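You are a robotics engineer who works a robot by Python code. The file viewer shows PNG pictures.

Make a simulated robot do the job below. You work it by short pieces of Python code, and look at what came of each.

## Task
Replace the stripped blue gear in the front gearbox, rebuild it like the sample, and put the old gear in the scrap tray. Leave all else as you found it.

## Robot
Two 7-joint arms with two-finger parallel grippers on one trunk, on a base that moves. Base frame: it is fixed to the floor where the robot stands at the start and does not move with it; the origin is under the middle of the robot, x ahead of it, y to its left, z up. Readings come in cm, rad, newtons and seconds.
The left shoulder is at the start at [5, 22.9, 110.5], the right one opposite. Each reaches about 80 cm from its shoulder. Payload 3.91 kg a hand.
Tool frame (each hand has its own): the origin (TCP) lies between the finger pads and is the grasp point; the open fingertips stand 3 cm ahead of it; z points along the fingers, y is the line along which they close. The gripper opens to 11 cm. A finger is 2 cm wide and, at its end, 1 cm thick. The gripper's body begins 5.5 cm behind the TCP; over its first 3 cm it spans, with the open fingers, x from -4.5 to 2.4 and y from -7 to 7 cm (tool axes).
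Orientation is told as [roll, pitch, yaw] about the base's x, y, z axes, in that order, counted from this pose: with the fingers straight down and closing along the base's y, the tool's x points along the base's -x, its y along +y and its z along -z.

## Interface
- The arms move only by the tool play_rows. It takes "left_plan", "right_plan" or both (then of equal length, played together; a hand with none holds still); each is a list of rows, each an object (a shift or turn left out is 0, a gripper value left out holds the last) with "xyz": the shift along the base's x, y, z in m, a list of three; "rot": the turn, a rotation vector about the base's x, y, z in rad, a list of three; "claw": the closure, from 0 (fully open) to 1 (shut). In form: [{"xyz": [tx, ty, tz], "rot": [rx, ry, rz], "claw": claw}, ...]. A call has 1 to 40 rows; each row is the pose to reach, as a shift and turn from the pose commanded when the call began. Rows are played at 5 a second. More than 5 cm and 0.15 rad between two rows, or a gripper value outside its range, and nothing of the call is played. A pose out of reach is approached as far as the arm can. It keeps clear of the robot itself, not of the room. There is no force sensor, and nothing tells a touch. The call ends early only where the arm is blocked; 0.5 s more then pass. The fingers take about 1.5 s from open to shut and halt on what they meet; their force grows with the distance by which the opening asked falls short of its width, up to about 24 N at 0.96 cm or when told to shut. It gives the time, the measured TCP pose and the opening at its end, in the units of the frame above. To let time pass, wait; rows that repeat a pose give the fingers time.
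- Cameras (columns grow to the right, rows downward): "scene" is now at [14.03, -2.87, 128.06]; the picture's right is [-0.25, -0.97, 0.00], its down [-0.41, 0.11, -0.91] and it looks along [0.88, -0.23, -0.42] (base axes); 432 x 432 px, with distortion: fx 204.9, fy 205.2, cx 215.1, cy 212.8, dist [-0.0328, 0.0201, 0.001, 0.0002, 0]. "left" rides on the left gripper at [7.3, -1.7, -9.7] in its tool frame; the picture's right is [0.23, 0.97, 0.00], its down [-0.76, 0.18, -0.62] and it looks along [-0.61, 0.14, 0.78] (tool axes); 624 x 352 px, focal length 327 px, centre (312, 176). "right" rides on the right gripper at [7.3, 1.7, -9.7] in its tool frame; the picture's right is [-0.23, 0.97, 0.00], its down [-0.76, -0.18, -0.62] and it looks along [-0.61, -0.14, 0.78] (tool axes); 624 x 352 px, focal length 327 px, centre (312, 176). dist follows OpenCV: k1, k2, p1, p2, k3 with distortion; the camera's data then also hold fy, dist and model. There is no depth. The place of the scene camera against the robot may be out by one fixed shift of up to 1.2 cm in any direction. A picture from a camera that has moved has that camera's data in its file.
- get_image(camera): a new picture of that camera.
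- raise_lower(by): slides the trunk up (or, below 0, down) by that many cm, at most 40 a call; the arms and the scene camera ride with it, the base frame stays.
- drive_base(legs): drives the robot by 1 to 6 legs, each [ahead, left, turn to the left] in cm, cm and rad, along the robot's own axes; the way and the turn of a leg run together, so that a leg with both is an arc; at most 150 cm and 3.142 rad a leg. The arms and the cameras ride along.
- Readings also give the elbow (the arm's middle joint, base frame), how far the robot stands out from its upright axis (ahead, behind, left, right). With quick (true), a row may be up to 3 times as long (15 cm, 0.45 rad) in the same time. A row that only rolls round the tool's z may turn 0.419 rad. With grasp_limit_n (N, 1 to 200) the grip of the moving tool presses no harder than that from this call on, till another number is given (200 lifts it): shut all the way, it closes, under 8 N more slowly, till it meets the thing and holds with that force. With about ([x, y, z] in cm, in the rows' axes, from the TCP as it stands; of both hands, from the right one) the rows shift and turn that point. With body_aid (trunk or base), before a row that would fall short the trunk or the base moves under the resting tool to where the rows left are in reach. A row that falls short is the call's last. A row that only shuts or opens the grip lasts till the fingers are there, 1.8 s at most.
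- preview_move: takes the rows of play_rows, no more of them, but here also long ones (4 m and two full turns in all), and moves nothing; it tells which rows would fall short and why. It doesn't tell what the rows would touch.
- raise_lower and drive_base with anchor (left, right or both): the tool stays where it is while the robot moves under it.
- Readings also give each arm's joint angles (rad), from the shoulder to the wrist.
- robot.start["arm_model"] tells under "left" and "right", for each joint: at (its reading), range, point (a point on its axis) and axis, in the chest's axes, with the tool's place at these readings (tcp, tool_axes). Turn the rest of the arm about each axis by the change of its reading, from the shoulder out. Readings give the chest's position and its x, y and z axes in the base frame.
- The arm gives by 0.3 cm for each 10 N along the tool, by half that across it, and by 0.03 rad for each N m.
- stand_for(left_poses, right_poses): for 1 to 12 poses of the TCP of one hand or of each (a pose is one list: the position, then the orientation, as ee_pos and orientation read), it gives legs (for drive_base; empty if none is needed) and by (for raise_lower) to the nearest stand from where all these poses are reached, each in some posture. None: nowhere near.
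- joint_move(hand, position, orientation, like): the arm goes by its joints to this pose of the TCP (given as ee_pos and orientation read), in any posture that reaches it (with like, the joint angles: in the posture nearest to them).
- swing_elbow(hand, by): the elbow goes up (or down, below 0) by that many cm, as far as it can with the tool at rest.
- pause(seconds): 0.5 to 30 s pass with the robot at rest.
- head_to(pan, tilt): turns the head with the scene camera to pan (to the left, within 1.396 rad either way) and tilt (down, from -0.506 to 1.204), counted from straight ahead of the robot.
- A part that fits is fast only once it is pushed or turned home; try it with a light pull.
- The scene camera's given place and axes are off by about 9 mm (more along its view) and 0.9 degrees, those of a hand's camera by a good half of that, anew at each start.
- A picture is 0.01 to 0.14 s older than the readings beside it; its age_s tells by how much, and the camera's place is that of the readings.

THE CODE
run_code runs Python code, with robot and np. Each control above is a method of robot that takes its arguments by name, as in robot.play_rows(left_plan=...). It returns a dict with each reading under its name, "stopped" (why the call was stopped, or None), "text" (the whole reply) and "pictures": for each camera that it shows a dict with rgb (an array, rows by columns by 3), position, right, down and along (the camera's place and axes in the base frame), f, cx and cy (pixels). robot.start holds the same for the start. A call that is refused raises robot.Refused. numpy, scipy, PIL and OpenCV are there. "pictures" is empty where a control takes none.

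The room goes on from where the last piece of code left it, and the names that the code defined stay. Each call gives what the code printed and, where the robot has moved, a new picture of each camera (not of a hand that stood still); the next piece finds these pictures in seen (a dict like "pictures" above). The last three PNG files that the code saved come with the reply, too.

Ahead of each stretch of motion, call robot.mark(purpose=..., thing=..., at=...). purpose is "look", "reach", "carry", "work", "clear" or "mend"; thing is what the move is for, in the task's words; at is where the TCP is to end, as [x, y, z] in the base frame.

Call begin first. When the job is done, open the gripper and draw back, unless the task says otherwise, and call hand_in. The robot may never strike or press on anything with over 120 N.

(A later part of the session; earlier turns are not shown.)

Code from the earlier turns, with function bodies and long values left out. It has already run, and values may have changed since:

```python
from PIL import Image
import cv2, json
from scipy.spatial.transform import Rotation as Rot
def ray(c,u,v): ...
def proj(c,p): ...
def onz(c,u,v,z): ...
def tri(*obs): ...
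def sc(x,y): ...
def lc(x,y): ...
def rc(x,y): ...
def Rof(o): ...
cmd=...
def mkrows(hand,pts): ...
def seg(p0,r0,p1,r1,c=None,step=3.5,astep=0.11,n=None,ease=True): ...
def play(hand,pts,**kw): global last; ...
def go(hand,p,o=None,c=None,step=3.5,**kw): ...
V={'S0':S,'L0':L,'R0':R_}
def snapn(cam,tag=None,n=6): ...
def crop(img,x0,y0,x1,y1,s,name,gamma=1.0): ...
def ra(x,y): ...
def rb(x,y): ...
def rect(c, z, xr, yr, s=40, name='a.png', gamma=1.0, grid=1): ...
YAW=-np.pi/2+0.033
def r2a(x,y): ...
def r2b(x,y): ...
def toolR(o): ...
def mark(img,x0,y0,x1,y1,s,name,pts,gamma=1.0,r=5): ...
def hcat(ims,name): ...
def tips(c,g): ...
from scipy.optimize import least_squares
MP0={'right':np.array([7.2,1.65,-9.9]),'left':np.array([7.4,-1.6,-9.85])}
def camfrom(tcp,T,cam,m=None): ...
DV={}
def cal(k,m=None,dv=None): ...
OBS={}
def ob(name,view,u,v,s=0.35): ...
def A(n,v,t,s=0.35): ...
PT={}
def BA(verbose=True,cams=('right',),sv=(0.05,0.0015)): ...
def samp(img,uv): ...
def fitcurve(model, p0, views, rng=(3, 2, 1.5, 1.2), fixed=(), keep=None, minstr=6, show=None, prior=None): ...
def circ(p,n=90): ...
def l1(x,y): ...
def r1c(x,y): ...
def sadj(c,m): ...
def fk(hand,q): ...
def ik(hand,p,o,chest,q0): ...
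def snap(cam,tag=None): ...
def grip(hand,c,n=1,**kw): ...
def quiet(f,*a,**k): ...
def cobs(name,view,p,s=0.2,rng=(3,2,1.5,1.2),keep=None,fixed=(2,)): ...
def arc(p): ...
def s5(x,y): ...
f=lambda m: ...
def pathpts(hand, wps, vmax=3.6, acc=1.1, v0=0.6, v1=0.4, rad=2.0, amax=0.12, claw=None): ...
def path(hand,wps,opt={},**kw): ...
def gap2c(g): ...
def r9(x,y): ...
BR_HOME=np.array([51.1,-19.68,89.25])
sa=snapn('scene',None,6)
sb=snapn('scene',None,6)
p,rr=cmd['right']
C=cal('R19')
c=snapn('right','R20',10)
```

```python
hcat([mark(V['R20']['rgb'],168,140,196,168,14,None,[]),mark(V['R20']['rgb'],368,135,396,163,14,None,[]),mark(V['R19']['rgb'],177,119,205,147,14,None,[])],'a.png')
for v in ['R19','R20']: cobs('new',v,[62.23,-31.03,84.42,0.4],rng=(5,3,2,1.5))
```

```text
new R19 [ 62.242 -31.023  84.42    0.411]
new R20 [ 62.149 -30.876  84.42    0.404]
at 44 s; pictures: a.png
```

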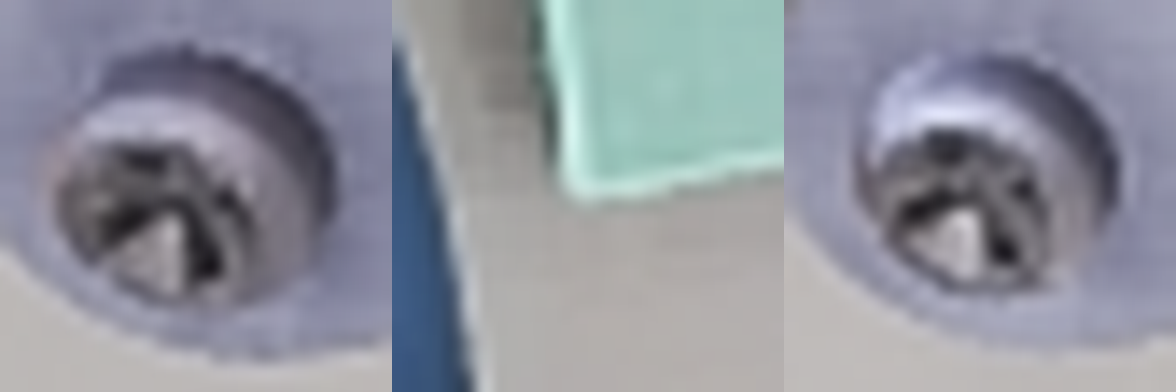

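```python
def locate(view,obs,sa=0.001):
    f=lambda d: np.concatenate([(proj(cal(view,dv=d),p)[0]-np.array(uv))/0.3 for p,uv in obs]+[d[:3]/0.5,d[3:]/sa])
    s=least_squares(f,np.zeros(6)); print(view,'offset',s.x.round(3),'cost',round(s.cost,1)); return s.x
locate('R20',[(PT['new'],OBS['new']['R20'][:2]),(PT['NR'],(168+155/14,140+222/14)),(PT['matR'],(368+(567-392)/14,135+203/14)),(PT['FR'],(312.5,128.3))])
locate('R19',[(PT['new'],OBS['new']['R19'][:2]),(PT['NR'],(177+(957-784)/14,119+212/14)),(PT['matR'],(200+1046/6,40+565/6)),(PT['FR'],(309.8,108.3))])
```

```text
R20 offset [ 0.012 -0.081  0.152 -0.    -0.    -0.   ] cost 1.2
R19 offset [ 0.048 -0.089 -0.172  0.     0.    -0.   ] cost 0.8
at 44 s; pictures: none, as the robot has not moved
```

```python
def roll(hand,dyaw,dz=0,c=None,stepmax=0.4,ramp=True,p=None,**kw):
    p0,r0=cmd[hand]; p1=(p0+[0,0,dz]) if p is None else np.array(p,float)
    n=int(np.ceil(abs(dyaw)/stepmax+(1 if ramp else 0))); w=np.ones(n)
    if ramp and n>2: w[0]=w[-1]=0.5
    t=np.cumsum(w)/w.sum()
    return play(hand,[(p0+(p1-p0)*k,Rot.from_rotvec([0,0,dyaw*k])*r0,c) for k in t],**kw)
robot.mark(purpose='work',thing='loosen the far right screw',at=[54.55,-30.2,90.2])
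p,rr=cmd['right']
r=play('right',[(np.array([54.55,-30.17,90.18]),rr,1.0),(np.array([54.55,-30.17,90.18]),rr,1.0)])
c=snapn('right','R21',10)
r=roll('right',0.785,stepmax=0.2)
c=snapn('right','R22',10)
hcat([mark(V[k]['rgb'],290,105,335,155,14,None,[],0.7) for k in('R21','R22')],'a.png')
print(r['right_joint angles'])
```

```text
right t 44.2 pos [54.61, -30.24, 90.29] ori [0.001, 0.0, -1.54] gap 0.82 stopped None | cmd [ 54.55 -30.17  90.18]
right t 45.6 pos [54.65, -30.18, 90.42] ori [0.009, -0.005, -0.76] gap 0.79 stopped None | cmd [ 54.55 -30.17  90.18]
[1.422, 1.227, -1.445, 2.176, -1.625, 1.58, -1.436]
at 46 s; pictures: scene, right, a.png
```

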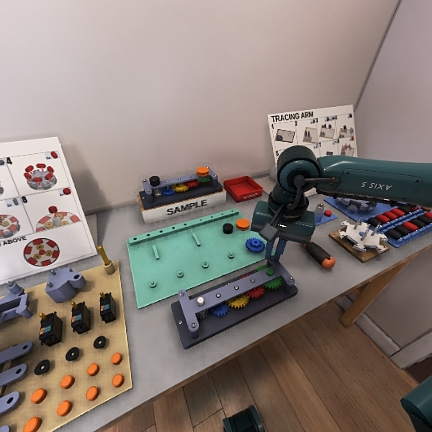

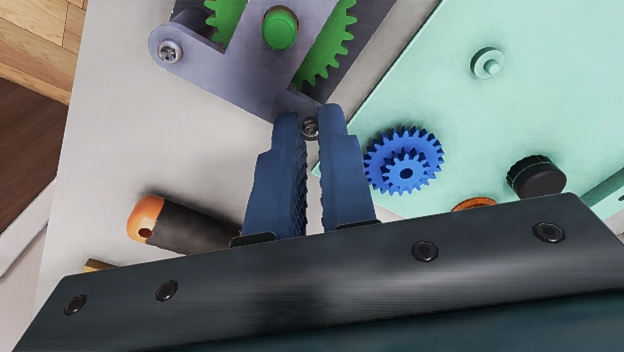

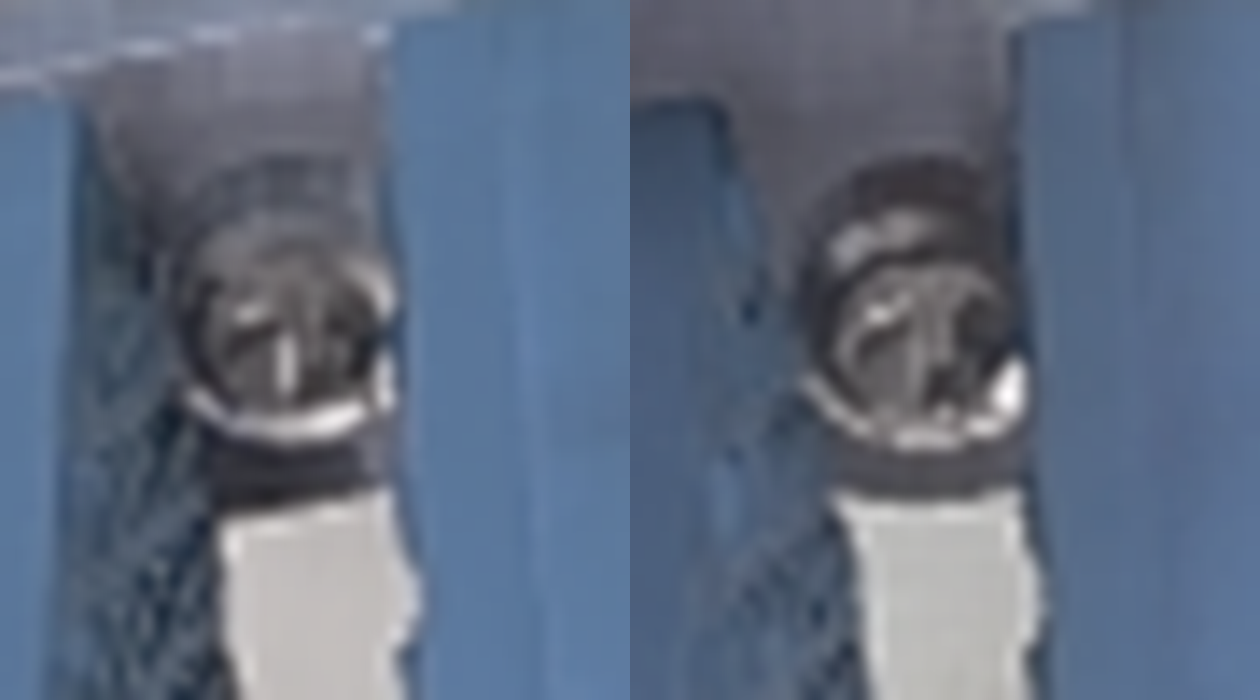

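```python
r=roll('right',1.42,dz=0.1,stepmax=0.36)
c=snapn('right','R23',10)
hcat([mark(V[k]['rgb'],290,105,335,155,14,None,[],0.7) for k in('R22','R23')],'a.png')
print(r['right_joint angles'])
```

```text
right t 46.9 pos [54.67, -30.03, 90.4] ori [0.005, -0.008, 0.667] gap 0.79 stopped None | cmd [ 54.55 -30.17  90.28]
[1.461, 1.225, -1.485, 2.171, -1.609, 1.567, -2.862]
at 47 s; pictures: scene, right, a.png
```

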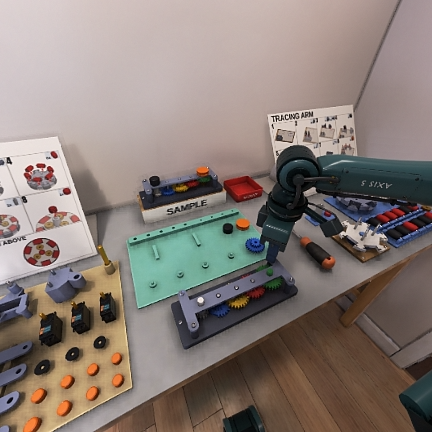

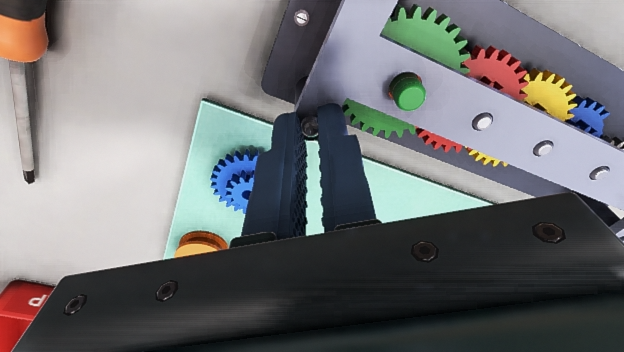

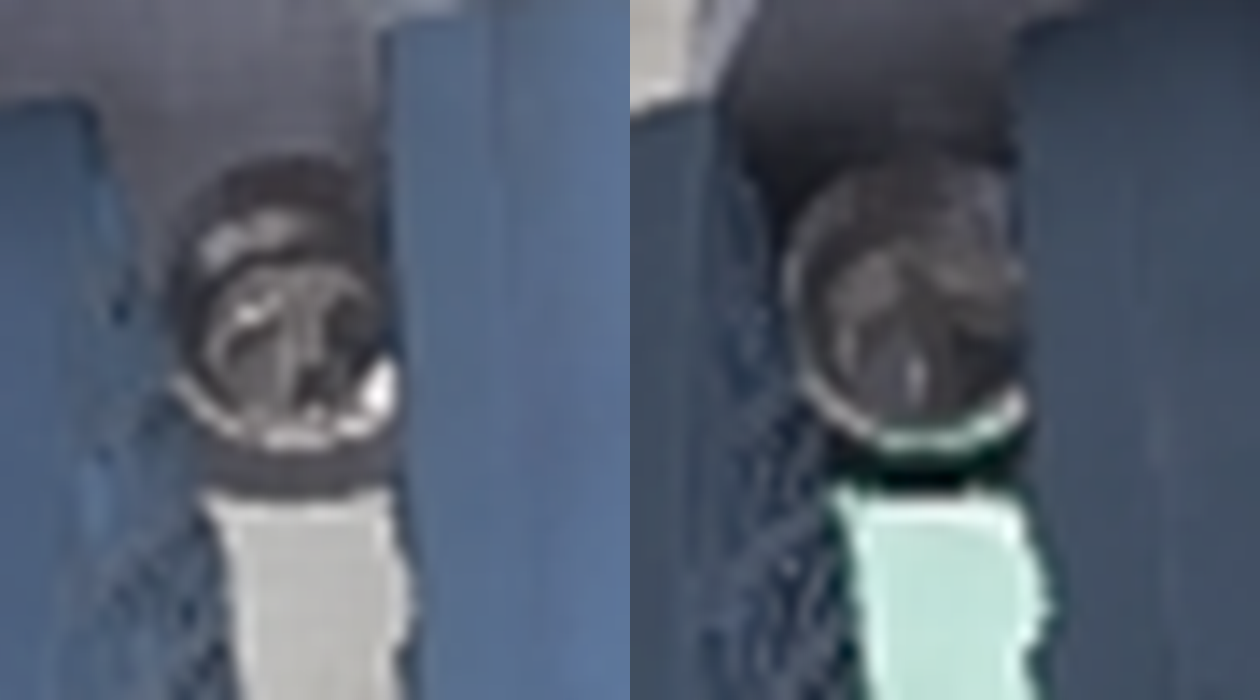

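```python
p,rr=cmd['right']
r=play('right',[(np.array([54.57,-30.17,90.4]),rr,gap2c(1.6))])
r=roll('right',-5.72,stepmax=0.415)
print(r['right_joint angles'])
c=snapn('right','R24',10)
def rimg(c,ctr,half=0.7,s=300,gamma=0.8):
    a=rect(c,ctr[2],(ctr[0]-half,ctr[0]+half),(ctr[1]-half,ctr[1]+half),s,None,gamma,0); return Image.fromarray(a)
hcat([rimg(cal(k),[54.57,-30.17,87.33]) for k in('R19','R23','R24')],'a.png')
crop(c['rgb'],265,95,365,175,10,'b.png',0.8)
```

```text
right t 47.5 pos [54.45, -30.2, 90.43] ori [-0.001, 0.0, 0.667] gap 1.61 stopped None | cmd [ 54.57 -30.17  90.4 ]
right t 51.0 pos [54.55, -30.19, 90.31] ori [-0.003, -0.004, 1.226] gap 1.61 stopped None | cmd [ 54.57 -30.17  90.4 ]
[1.408, 1.227, -1.429, 2.176, -1.623, 1.588, 2.861]
at 51 s; pictures: scene, right, a.png, b.png
```

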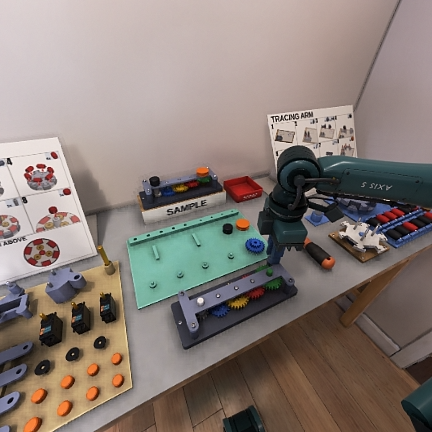

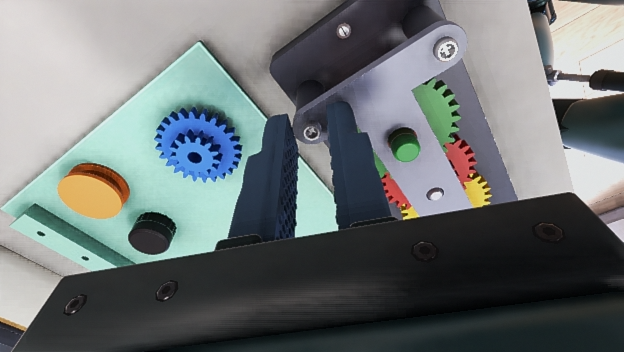

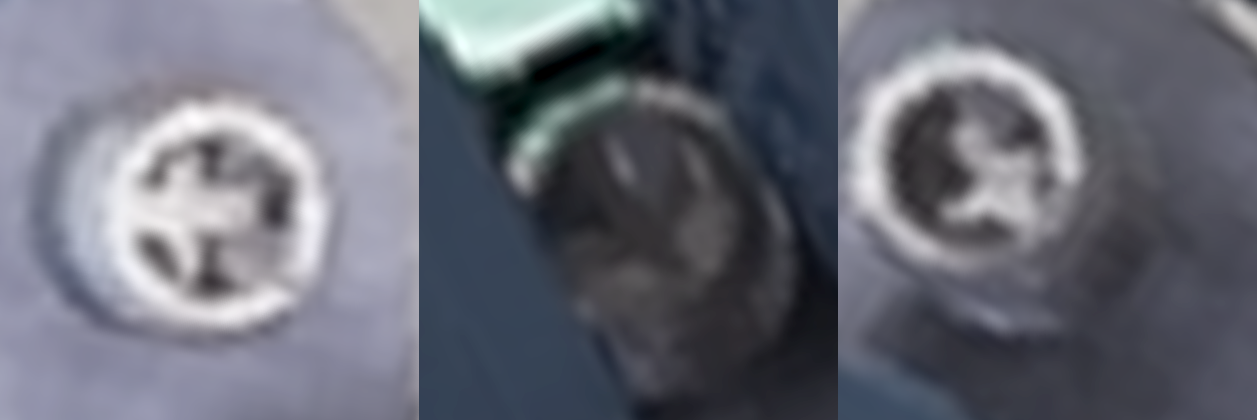

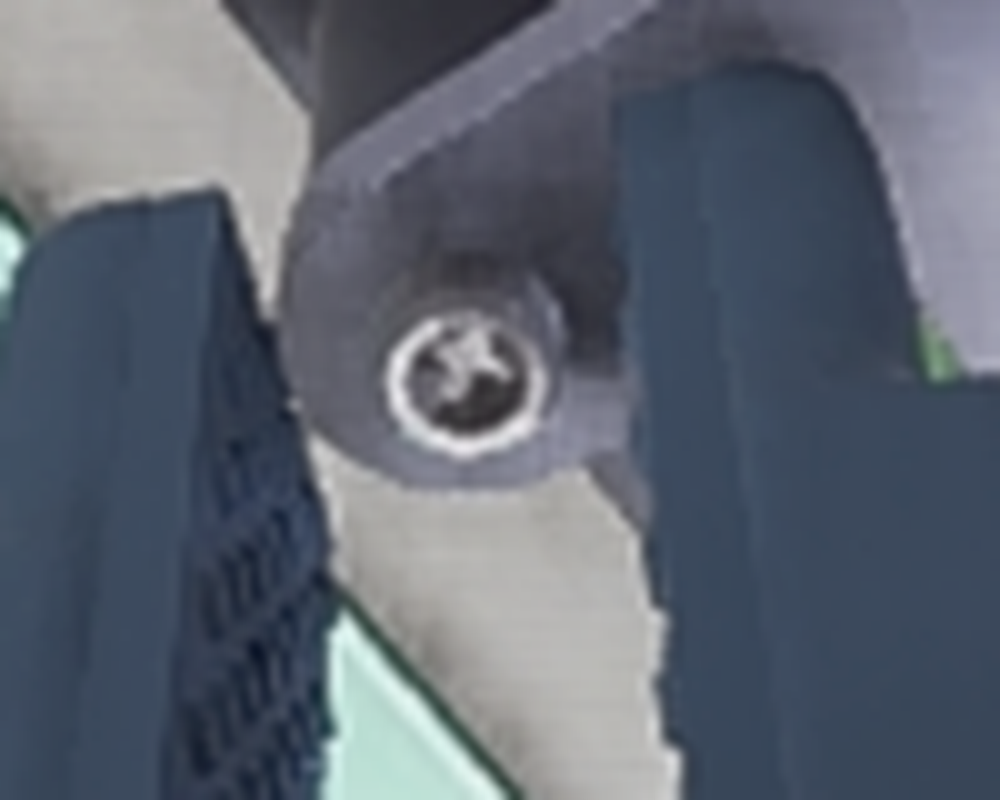

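```python
hcat([mark(V['R24']['rgb'],430,32,464,66,12,None,[]),mark(V['R24']['rgb'],184,28,218,62,12,None,[]),mark(V['R24']['rgb'],418,178,452,212,12,None,[])],'a.png')
for v in ['R24','R22']: cobs('new',v,[62.23,-31.03,84.42,0.4],rng=(7,3,2,1.5))
for v in ['R24','R23','R15','R16']: cobs('redhole',v,[51.18,-23.05,86.95,0.47],rng=(5,3,2,1.5))
for v in ['R23','R15','R16']:
    cobs('yelhole',v,[51.08,-19.29,86.95,0.47],rng=(4,3,2,1.5)); cobs('bluehole',v,[50.97,-15.28,86.95,0.47],rng=(4,3,2,1.5))
hcat([mark(V['R22']['rgb'],152,35,186,69,12,None,[]),mark(V['R23']['rgb'],186,82,220,116,12,None,[])],'b.png')
```

```text
new R24 [ 62.348 -30.806  84.42    0.408]
new R22 [ 62.044 -30.918  84.42    0.401]
redhole R24 [ 51.241 -22.787  86.95    0.47 ]
redhole R23 [ 51.113 -23.078  86.95    0.47 ]
redhole R15 [ 51.242 -23.18   86.95    0.289]
redhole R16 [ 51.158 -23.082  86.95    0.45 ]
yelhole R23 [ 50.987 -19.312  86.95    0.463]
bluehole R23 [ 50.861 -15.351  86.95    0.468]
yelhole R15 [ 51.143 -19.383  86.95    0.374]
bluehole R15 [ 51.023 -15.251  86.95    0.471]
yelhole R16 [ 51.042 -19.296  86.95    0.478]
bluehole R16 [ 50.928 -15.254  86.95    0.478]
at 51 s; pictures: a.png, b.png
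```

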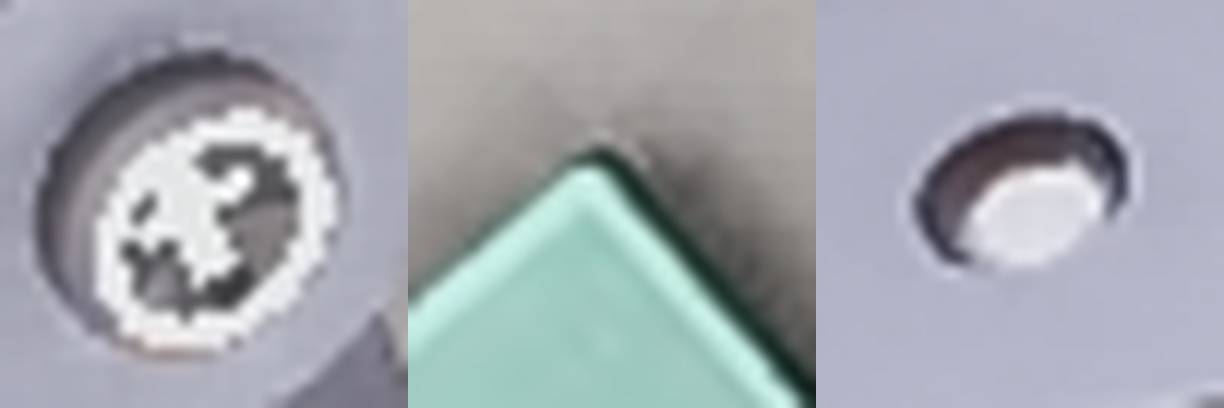

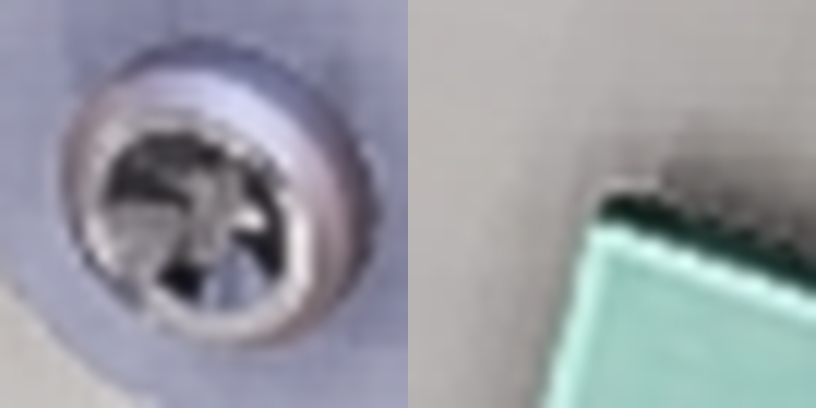

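```python
del OBS['redhole']['R15'],OBS['yelhole']['R15'],OBS['bluehole']['R15']
ob('NR','R24',430+215/12,32+231/12,0.3); ob('matR','R24',184+(591-408)/12,28+164/12,0.4)
ob('NR','R22',152+197/12,35+222/12,0.3); ob('matR','R23',186+(592-408)/12,82+218/12,0.4)
ob('NR','R20',168+155/14,140+222/14);ob('matR','R20',368+(567-392)/14,135+203/14,0.4);ob('FR','R20',312.5,128.3)
ob('NR','R19',177+(957-784)/14,119+212/14);ob('matR','R19',200+1046/6,40+565/6,0.4);ob('FR','R19',309.8,108.3)
for k,c in V.items():
    if 'meas' in c:
        c['cmdp']=c.get('cmdp',c['tcp'].copy()); c['ori']=c['mori']
        c['tcp']=(c['meas']+c['cmdp'])/2 if k not in('R20','R21','R22','R23','R17','R18','R7','R8','R13','R14') else c['meas']
DV.clear()
BA(cams=('right','left'),sv=(0.06,0.0012))
for k in ['R19','R20','R21','R22','R23','R24']:
    c=V[k]; print(k,c['cmdp'],c['meas'],(c['position']-toolR(c['mori'])@np.array([7.2,1.57,-9.9])).round(2),c['mori'])
```

```text
cost 73.7 n 111 finger [0.959 3.002 0.054]
mount right [ 0.1164 -0.0915 -0.1418 -0.0133  0.0049 -0.0008] +- [0.0344 0.028  0.0807 0.0014 0.0016 0.0014]
mount left [ 0.2062 -0.6561  0.0669 -0.0015 -0.0027  0.0058] +- [0.0608 0.0653 0.0871 0.0033 0.004  0.0024]
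L1 [-0.0128  0.0077 -0.014   0.0002 -0.0001 -0.0001]
R0 [ 0.0633  0.0276  0.0694  0.0005 -0.0009 -0.0001]
R1 [ 0.006   0.0037  0.0571  0.0005  0.0004 -0.0006]
R16 [-0.0104 -0.0086 -0.0132  0.0001  0.      0.0003]
R19 [ 0.0363  0.0114 -0.0636  0.0001  0.     -0.0002]
R2 [-0.0165  0.1027  0.08    0.0002 -0.0004  0.0005]
R20 [-0.0119  0.0016 -0.0597  0.0001  0.0004  0.0008]
R22 [-0.0172  0.0124 -0.1122 -0.      0.0002 -0.0004]
R23 [-0.0009 -0.0183 -0.1053 -0.0006 -0.     -0.0004]
R24 [-0.0552 -0.0552  0.0385 -0.0002 -0.0003  0.0001]
R3 [ 0.0233 -0.0311  0.0345 -0.0004 -0.0004 -0.0006]
R4 [-0.0164 -0.0219  0.0096 -0.0001  0.0002 -0.0006]
R6 [ 0.0309  0.0446  0.0681  0.0001 -0.0005  0.0011]
R7 [-0.0155 -0.0063  0.0118  0.0001  0.      0.    ]
R9 [-0.0029 -0.0702 -0.001  -0.0001  0.0001  0.    ]
NR [ 48.21 -30.27  87.54] +- [0.02 0.03 0.08]
FR [ 54.61 -30.13  87.48] +- [0.02 0.04 0.09]
red [ 51.2  -22.97  87.34] +- [0.03 0.03 0.1 ]
orange [ 51.32 -27.18  88.78] +- [0.02 0.03 0.08]
new [ 62.19 -30.95  84.63] +- [0.03 0.03 0.08]
blue [ 50.96 -15.23  87.34] +- [0.03 0.04 0.09]
yel [ 51.1  -19.24  87.3 ] +- [0.03 0.04 0.09]
FL [53.99 -8.99 87.55] +- [0.04 0.04 0.1 ]
matL [57.31  0.09 82.25] +- [0.1  0.08 0.16]
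peg2 [ 62.07 -23.82  82.75] +- [0.14 0.08 0.18]
redhole [ 51.2  -23.01  87.14] +- [0.02 0.02 0.08]
matR [ 58.16 -35.41  82.47] +- [0.03 0.03 0.09]
NL [47.62 -9.18 87.56] +- [0.04 0.04 0.1 ]
bluehole [ 50.96 -15.25  87.16] +- [0.03 0.03 0.09]
yelhole [ 51.08 -19.25  87.16] +- [0.02 0.03 0.08]
[('NR', 'R0', [0.4, 0.8]), ('fing', 7.71, [0.1, -0.9])]
R19 [ 54.61 -30.2   92.3 ] [ 54.63 -30.33  92.28] [ 54.96 -30.26  92.13] [-0.002  0.    -1.539]
R20 [ 54.55 -30.2   89.98] [ 54.56 -30.25  90.29] [ 54.8  -30.19  90.22] [ 1.00e-03  0.00e+00 -1.54e+00]
R21 [ 54.55 -30.17  90.18] [ 54.61 -30.24  90.29] [ 54.85 -30.19  90.23] [ 1.00e-03  0.00e+00 -1.54e+00]
R22 [ 54.55 -30.17  90.18] [ 54.65 -30.18  90.42] [ 54.8  -30.15  90.3 ] [ 0.009 -0.005 -0.76 ]
R23 [ 54.55 -30.17  90.28] [ 54.67 -30.03  90.4 ] [ 54.71 -30.12  90.23] [ 0.005 -0.008  0.667]
R24 [ 54.57 -30.17  90.4 ] [ 54.55 -30.19  90.31] [ 54.5  -30.43  90.37] [-0.003 -0.004  1.226]
at 51 s; pictures: none, as the robot has not moved
```

```python
ZB=87.15; ZM=82.47
SCR={k:PT[k][:2].copy() for k in('FR','NR','NL','FL')}
def zonaxis(c,u,v,xy):
    o,d=ray(c,u,v); t=(np.array(xy)-o[:2])@d[:2]/(d[:2]@d[:2]); p=o+t*d; return p.round(2)
print('screw top',zonaxis(cal('R24'),311.6,133.3,SCR['FR']))
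robot.mark(purpose='work',thing='unscrew the far right screw',at=[54.6,-30.13,90.45])
p,rr=cmd['right']; q=np.array([54.6,-30.12,90.3])
r=play('right',[(q,rr,None),(q,rr,1.0)])
r=roll('right',5.72,dz=0.15,stepmax=0.415)
c=snapn('right','R25',10)
hcat([mark(V[k]['rgb'],290,105,335,155,14,None,[],0.7) for k in('R23','R25')],'a.png')
```

```text
screw top [ 54.59 -30.12  87.62]
right t 51.7 pos [54.64, -30.14, 90.29] ori [-0.001, -0.003, 1.228] gap 0.8 stopped None | cmd [ 54.6  -30.12  90.3 ]
right t 55.1 pos [54.55, -30.2, 90.34] ori [0.007, -0.002, 0.672] gap 0.8 stopped None | cmd [ 54.6  -30.12  90.45]
at 55 s; pictures: scene, right, a.png
```

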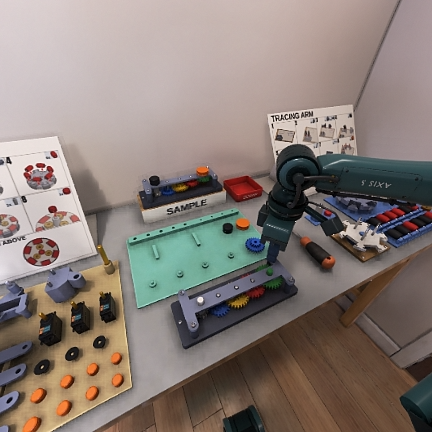

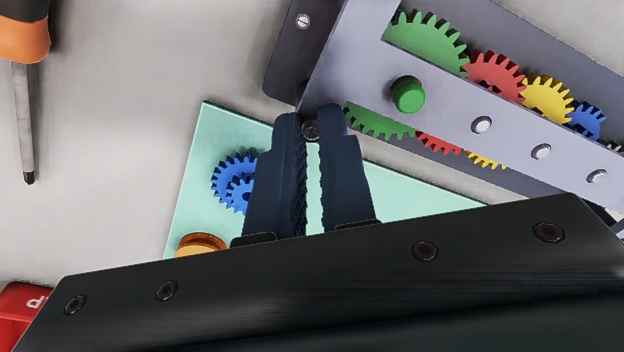

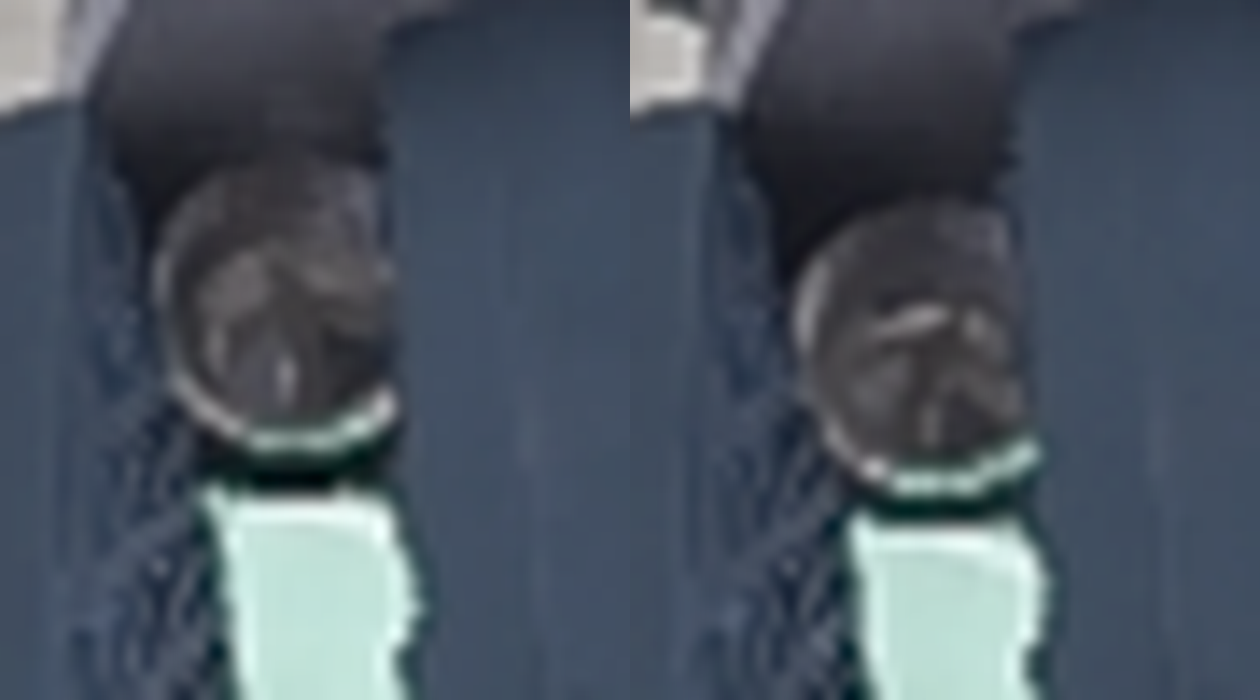

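```python
def rollpts(p0,r0,dyaw,p1,c=None,stepmax=0.415):
    n=int(np.ceil(abs(dyaw)/stepmax+1)); w=np.ones(n)
    if n>2: w[0]=w[-1]=0.5
    t=np.cumsum(w)/w.sum()
    return [(p0+(p1-p0)*k,Rot.from_rotvec([0,0,dyaw*k])*r0,c) for k in t]
def headpx(c,z=None):
    return None
def out_cycle(xy,zg,tag,stroke=5.72,pull=0.35):
    p,rr=cmd['right']; q=np.array([*xy,zg])
    r=quiet(play,'right',[(q,rr,gap2c(1.5))])
    r=quiet(play,'right',rollpts(q,rr,-stroke,q)); 
    if r['stopped']: print(r['text']); return None
    snapn('right',tag+'o',4); z0=r['right_ee_pos'][2]
    r=quiet(grip,'right',1.0); g=r['right_finger_gap']; z0=r['right_ee_pos'][2]
    p,rr=cmd['right']
    r=quiet(play,'right',rollpts(q,rr,stroke,q+[0,0,pull]))
    snapn('right',tag+'c',4)
    print(tag,'t',r['time_s'],'gap',g,r['right_finger_gap'],'z0',z0,'end',r['right_ee_pos'],r['right_orientation'],'dz',round(r['right_ee_pos'][2]-z0,2),r['stopped'])
    return r
robot.mark(purpose='work',thing='unscrew the far right screw',at=[54.6,-30.13,90.7])
r=out_cycle(SCR['FR'],90.36,'FR2')
hcat([mark(V[k]['rgb'],290,105,335,155,9,None,[],0.7) for k in('R24','FR2o','FR2c')],'a.png')
```

```text
FR2 t 63.0 gap 0.8 0.77 z0 90.43 end [54.52, -30.15, 90.42] [0.003, -0.001, 0.674] dz -0.01 None
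at 63 s; pictures: scene, a.png
```

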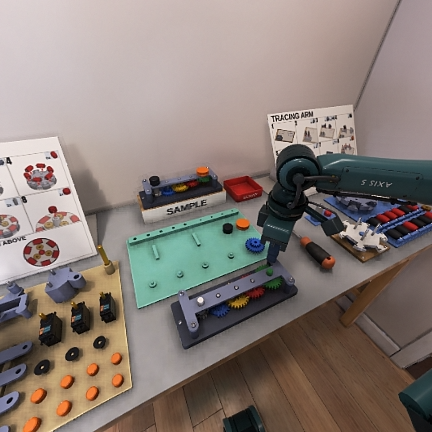

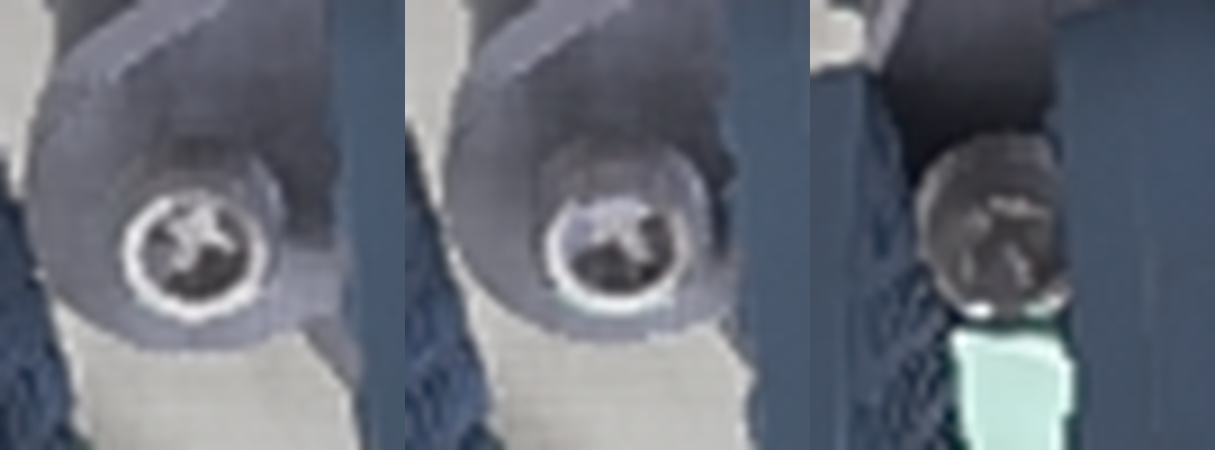

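```python
zg=90.36; ims=[]
for i in range(3,6):
    zg+=0.055
    r=out_cycle(SCR['FR'],zg,f'FR{i}')
    ims+=[mark(V[f'FR{i}{k}']['rgb'],295,108,330,152,6,None,[],0.7) for k in 'oc']
    if r is None or r['stopped'] or cmd['right'][0][2]-r['right_ee_pos'][2]<0.12: break
hcat(ims,'a.png')
```

```text
FR3 t 71.1 gap 0.82 0.83 z0 90.49 end [54.61, -30.15, 90.59] [0.005, -0.001, 0.673] dz 0.1 None
FR4 t 79.2 gap 0.83 0.83 z0 90.46 end [54.6, -30.16, 90.61] [0.007, 0.0, 0.67] dz 0.15 None
FR5 t 87.8 gap 0.77 0.77 z0 90.54 end [54.53, -30.15, 90.59] [0.003, -0.003, 0.676] dz 0.05 None
at 88 s; pictures: scene, a.png
```

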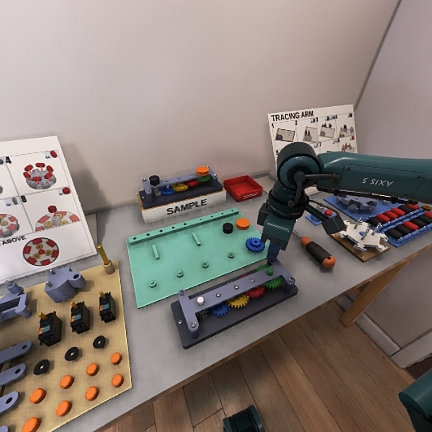

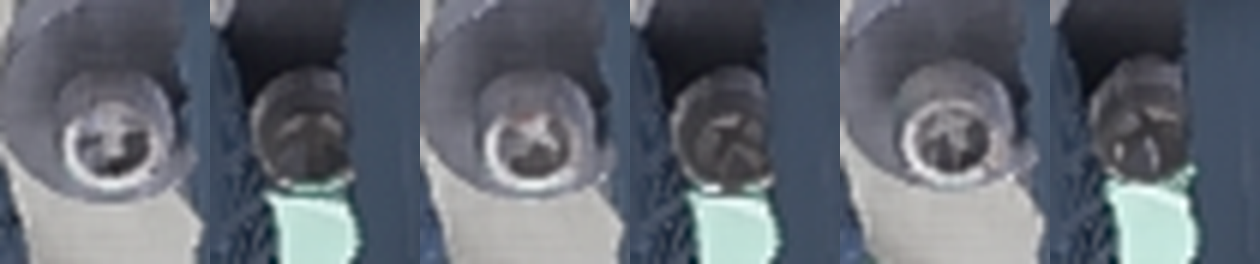

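```python
def shift_between(a,b,box,maxs=6):
    # subpixel shift of patch (box in a) found in b
    x0,y0,x1,y1=box
    A_=cv2.cvtColor(a,cv2.COLOR_RGB2GRAY).astype(np.float32);B_=cv2.cvtColor(b,cv2.COLOR_RGB2GRAY).astype(np.float32)
    s=6
    T_=cv2.resize(A_[y0:y1,x0:x1],None,fx=s,fy=s,interpolation=cv2.INTER_CUBIC)
    xa,ya=max(x0-maxs,0),max(y0-maxs,0)
    W_=cv2.resize(B_[ya:y1+maxs,xa:x1+maxs],None,fx=s,fy=s,interpolation=cv2.INTER_CUBIC)
    m=cv2.matchTemplate(W_,T_,cv2.TM_CCOEFF_NORMED); j,i=np.unravel_index(m.argmax(),m.shape)
    return np.array([i/s+xa-x0,j/s+ya-y0]),m.max()
def relocate(view,ref,feats,half=9):
    cr=cal(ref); obs=[]
    for p in feats:
        uv=proj(cr,p)[0]; x,y=np.round(uv).astype(int)
        d,q=shift_between(V[ref]['rgb'],V[view]['rgb'],(x-half,y-half,x+half,y+half))
        if q>0.7: obs.append((p,uv+d))
    DV[view]=quiet(locate,view,obs); return len(obs)
for k in ['R24','FR2o','FR3o','FR4o','FR5o']:
    if k!='R24':
        V[k]['ori']=V[k]['mori'];V[k]['tcp']=V[k]['meas']
        n=relocate(k,'R24',[PT['NR'],PT['new'],PT['matR'],PT['redhole']])
    c=cal(k)
    q=quiet(fitcurve,lambda p:circ(p,40),[*SCR['FR'],87.6,0.25],[c],fixed=(2,),rng=(2,1.5,1.2))
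    print(k,c['tcp'].round(2),q.round(2),zonaxis(c,*proj(c,q[:3])[0],SCR['FR']))
hcat([mark(V[k]['rgb'],292,108,332,150,6,None,[],0.7) for k in('R24','FR2o','FR3o','FR4o','FR5o')],'a.png')
```

```text
R24 [ 54.5  -30.24  90.39] [ 54.59 -30.11  87.6    0.28] [ 54.59 -30.11  87.62]
FR2o [ 54.63 -30.2   90.36] [ 54.6  -30.08  87.6    0.28] [ 54.58 -30.11  87.67]
FR3o [ 54.64 -30.21  90.47] [ 54.64 -30.08  87.6    0.32] [ 54.61 -30.13  87.69]
FR4o [ 54.64 -30.21  90.51] [ 54.74 -30.02  87.6    0.27] [ 54.66 -30.16  87.88]
FR5o [ 54.66 -30.14  90.56] [ 54.65 -30.13  87.6    0.2 ] [ 54.64 -30.15  87.63]
at 88 s; pictures: a.png
```

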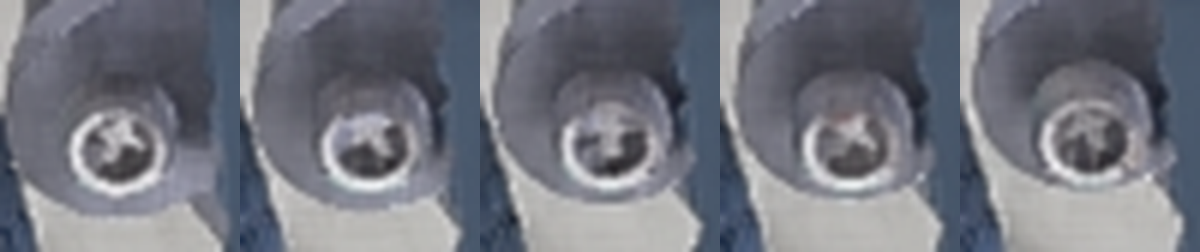

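```python
ims=[]
for i in range(6,9):
    zg+=0.055
    r=out_cycle(SCR['FR'],zg,f'FR{i}')
    ims+=[mark(V[f'FR{i}{k}']['rgb'],295,108,330,152,6,None,[],0.7) for k in 'oc']
    if r is None or r['stopped'] or cmd['right'][0][2]-r['right_ee_pos'][2]<0.12: break
hcat(ims,'a.png'); print(cmd['right'][0])
```

```text
FR6 t 96.0 gap 0.81 0.8 z0 90.58 end [54.63, -30.07, 90.98] [0.003, -0.005, 0.667] dz 0.4 None
[ 54.60632921 -30.1259138   90.93      ]
at 96 s; pictures: scene, a.png
```

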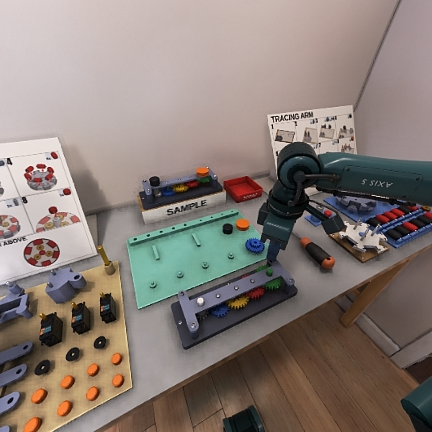

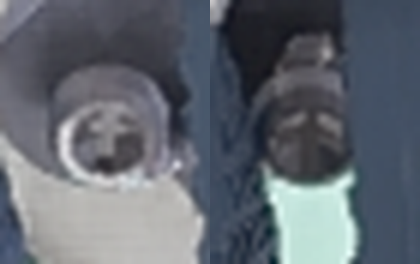

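```python
robot.mark(purpose='carry',thing='far right screw to the rail of the mat',at=[54.6,-30.13,92.6])
r=path('right',[[54.6,-30.13,92.6]],vmax=0.8,v0=0.3)
c=snapn('right','R26',10)
hcat([mark(V[k]['rgb'],290,92,335,150,14,None,[],0.7) for k in('FR6c','R26')],'a.png')
hcat([mark(V['R14']['rgb'],440,30,500,210,5,None,[]),mark(V['R7']['rgb'],440,0,500,180,5,None,[]),mark(V['R24']['rgb'],0,195,140,275,5,None,[])],'b.png')
print('s4',tri((cal('R14'),461,195.5),(cal('R7'),471.5,105),(cal('R24'),41,234)))
print('s3',tri((cal('R14'),465,134.5),(cal('R7'),479.5,8.5),(cal('R24'),85.5,259)))
```

```text
right t 97.0 pos [54.56, -30.23, 92.64] ori [0.003, -0.006, 0.663] gap 0.8 stopped None | cmd [ 54.6  -30.13  92.6 ]
s4 (array([ 77.5 , -31.89,  83.71]), [0.02, 0.02, 0.01])
s3 (array([ 77.36, -28.3 ,  83.78]), [0.0, 0.02, 0.02])
at 97 s; pictures: scene, right, a.png, b.png
```

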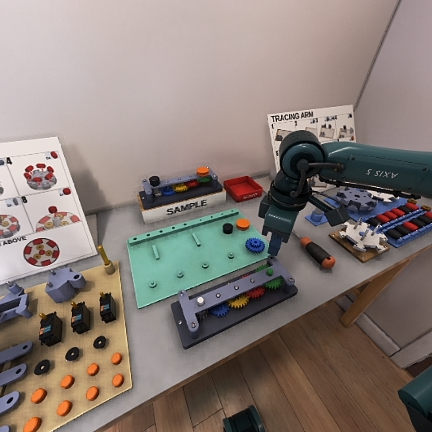

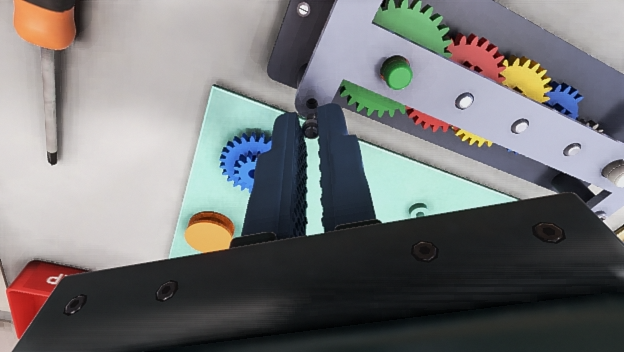

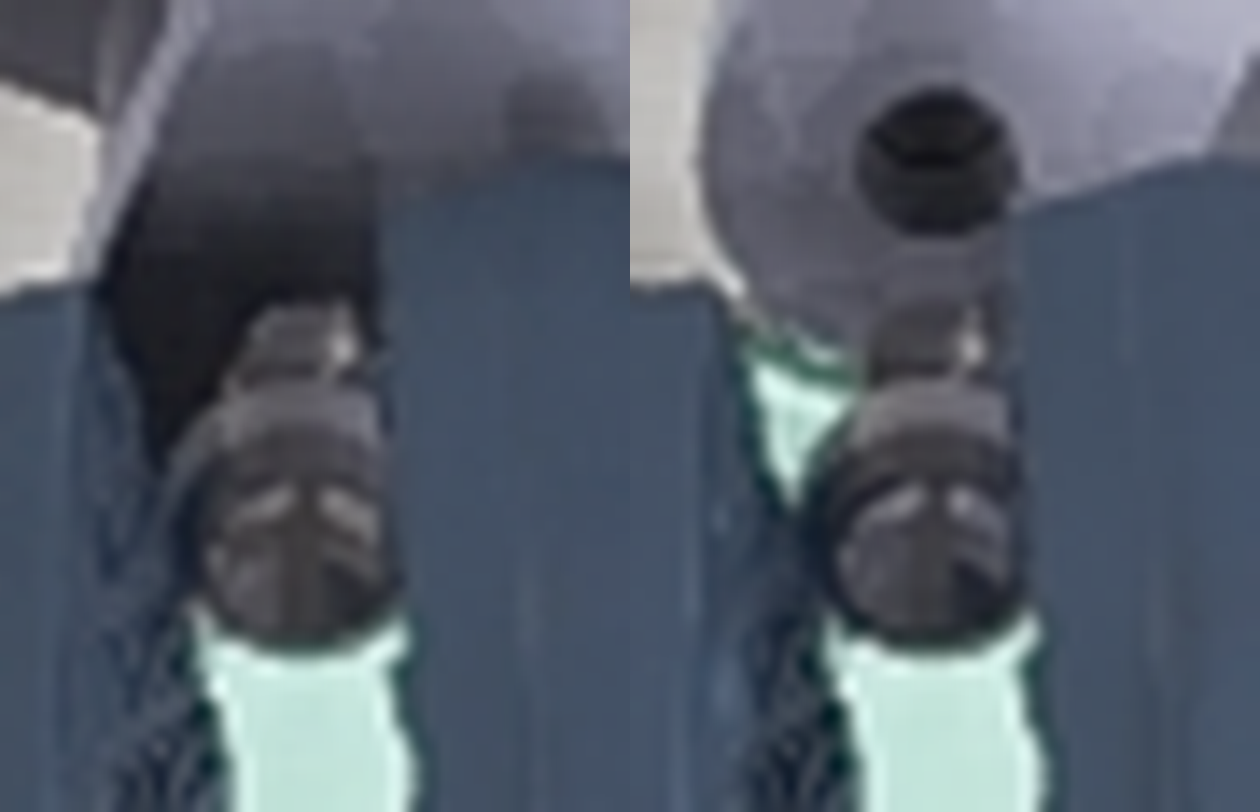

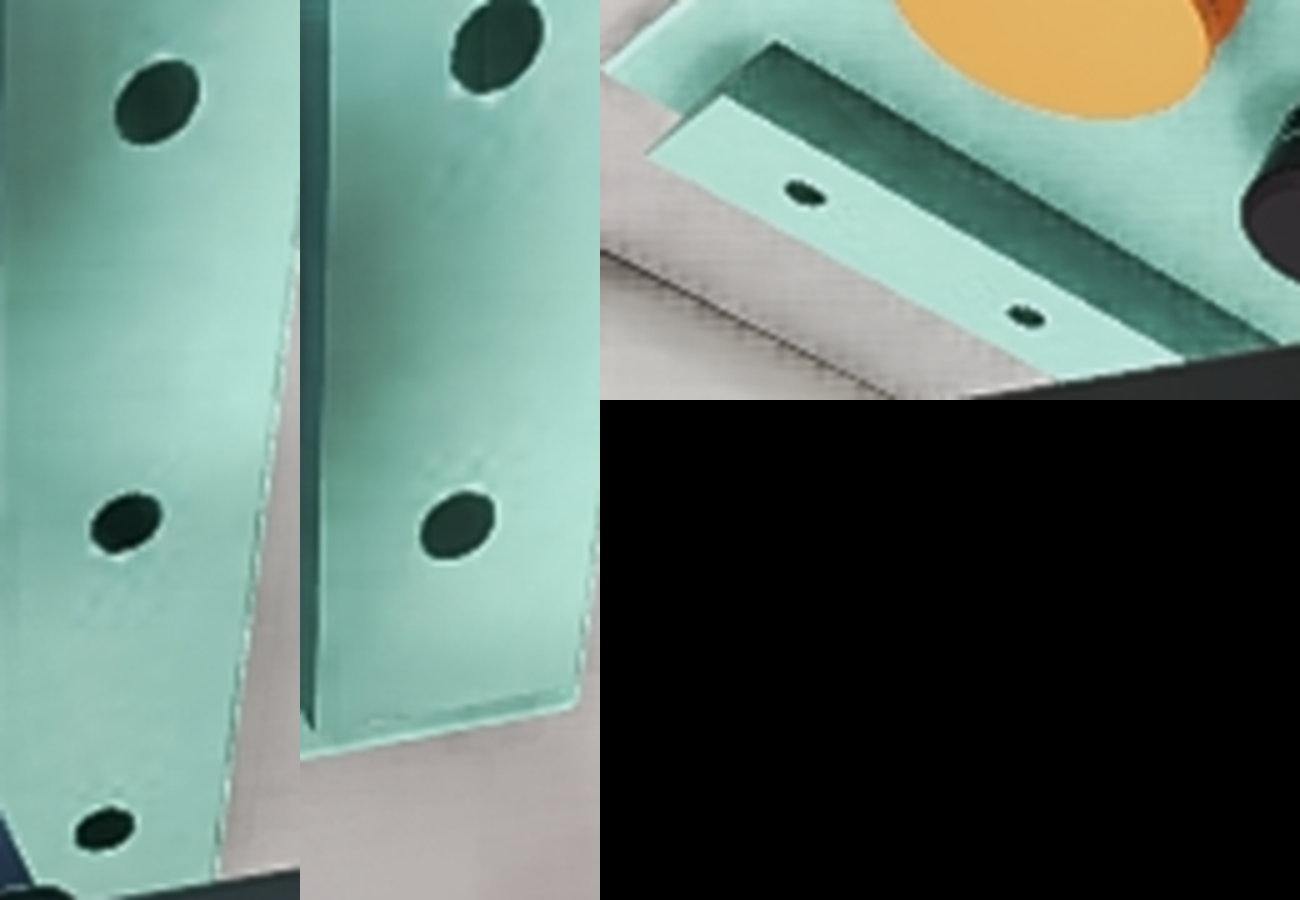

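```python
TC=camfrom(np.zeros(3),np.eye(3),'right')   # camera in the tool frame
def intool(u,v,z): return onz(TC,u,v,z)
print('head top in tool',intool(290+(930-630)/14,92+562/14,2.74).round(2))
print('axis px',proj(TC,[[0,0,2.74],[0,0,3.1],[0,0,3.9],[0.2,0,3.9],[0,0,92.62-ZB]]).round(1))
print('bridge hole px',290+(937-630)/14,92+162/14, intool(290+(937-630)/14,92+162/14,92.62-ZB).round(2))
HOLE={'s4':np.array([77.5,-31.89]),'s3':np.array([77.38,-28.3]),'s2':np.array([77.26,-24.7]),'s1':np.array([77.14,-21.1])}; ZR=83.72
r=path('right',[([77.5,-31.89,92],[0,0,YAW]),[77.5,-31.89,88.7]],rad=[2.5],amax=0.14)
c=snapn('right','R27',10)
crop(c['rgb'],265,0,365,160,6,'a.png',0.8)
```

```text
head top in tool [-0.05 -0.02  2.74]
axis px [[311.7 131.1]
 [311.6 127.1]
 [311.4 118.7]
 [310.5 115. ]
 [311.1 104. ]]
bridge hole px 311.92857142857144 103.57142857142857 [0.02 0.05 5.47]
right t 101.4 pos [77.59, -32.0, 88.62] ori [0.003, -0.003, -1.539] gap 0.8 stopped None | cmd [ 77.5  -31.89  88.7 ]
at 101 s; pictures: scene, right, a.png
```

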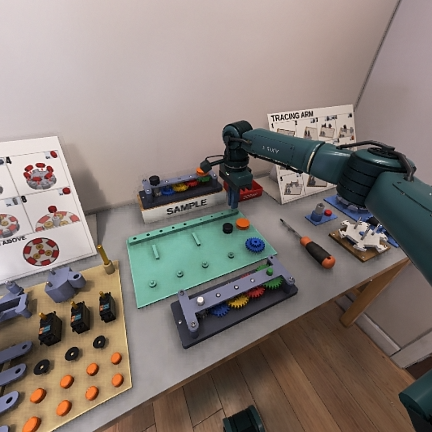

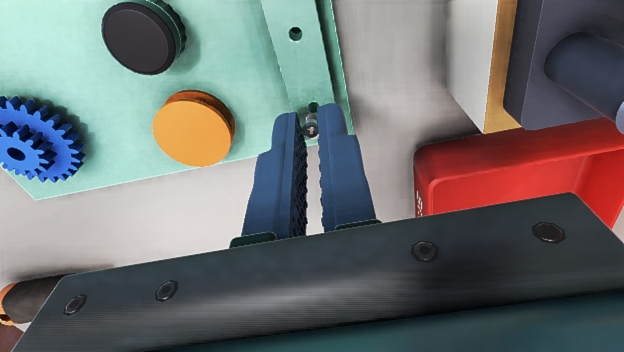

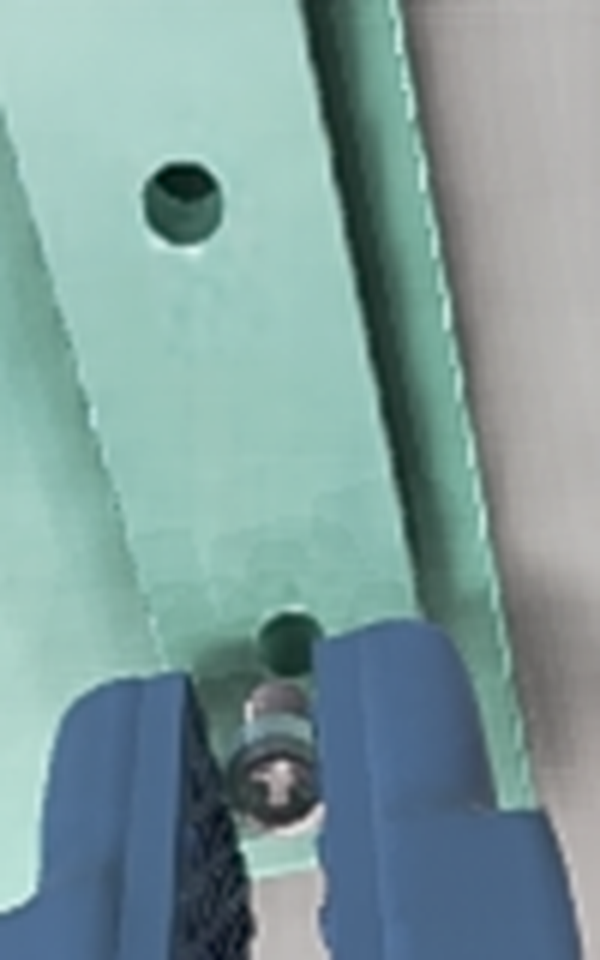

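```python
def tcam(view): 
    c=dict(TC); c['rgb']=V[view]['rgb']; return c
def tcirc(view,p,rng=(3,2,1.5,1.2),fixed=(2,),keep=None,show=None):
    return quiet(fitcurve,lambda p:circ(p,48),p,[tcam(view)],fixed=fixed,rng=rng,keep=keep,show=show)
for z in (4.8,4.9,5.0,5.1):
    a=tcirc('R27',[*intool(313.7,107.2,z)[:2],z,0.28],rng=(1.5,1.2),keep=lambda i,X,uv:uv[:,0]<316.5); b=tcirc('R27',[*intool(295.5,34,z)[:2],z,0.28],rng=(1.5,1.2))
    print(z,a.round(3),b.round(3),np.linalg.norm(a[:2]-b[:2]).round(3))
cobs('new','R27',[62.19,-30.95,84.63,0.4],rng=(7,3,2,1.5))
mark(V['R27']['rgb'],295,95,330,145,18,'a.png',proj(TC,[[0,0,2.74],[0,0,3.9],[0.2,0,3.9],[0,0.2,3.9],[0,-0.2,3.9]]),0.8)
```

```text
4.8 [0.1   0.156 4.8   0.294] [3.646 0.161 4.8   0.287] 3.546
4.9 [0.052 0.147 4.9   0.296] [3.622 0.152 4.9   0.29 ] 3.569
5.0 [3.00e-03 1.37e-01 5.00e+00 2.98e-01] [3.597 0.142 5.    0.291] 3.593
5.1 [-0.045  0.128  5.1    0.301] [3.573 0.133 5.1   0.293] 3.618
new R27 [ 62.213 -30.942  84.63    0.408]
at 101 s; pictures: a.png
```

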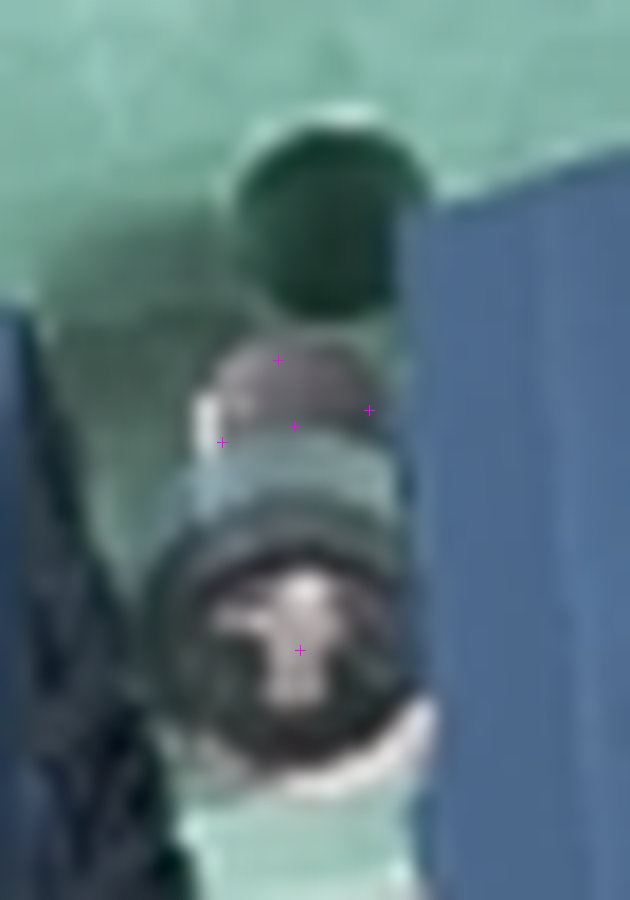

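```python
def toolshift(d): return toolR(cmd['right'][1].as_euler('xyz'))@np.array([d[0],d[1],0.])
p=cmd['right'][0]+toolshift([0.0,0.137]); p[2]=87.9
r=path('right',[p],vmax=0.5,v0=0.3,v1=0.15)
c=snapn('right','R28',10)
z=87.9-83.7
b=tcirc('R28',[3.6,0,z,0.29],rng=(4,2,1.5,1.2)); print(b.round(3))
mark(c['rgb'],295,95,330,145,18,'a.png',proj(TC,circ([b[0]-3.595,b[1]-0.005,z,0.295],16)[0]),0.8)
```

```text
right t 102.3 pos [77.55, -31.82, 87.87] ori [0.003, -0.003, -1.539] gap 0.8 stopped None | cmd [ 77.64 -31.89  87.9 ]
[3.561 0.037 4.2   0.294]
at 102 s; pictures: scene, right, a.png
```

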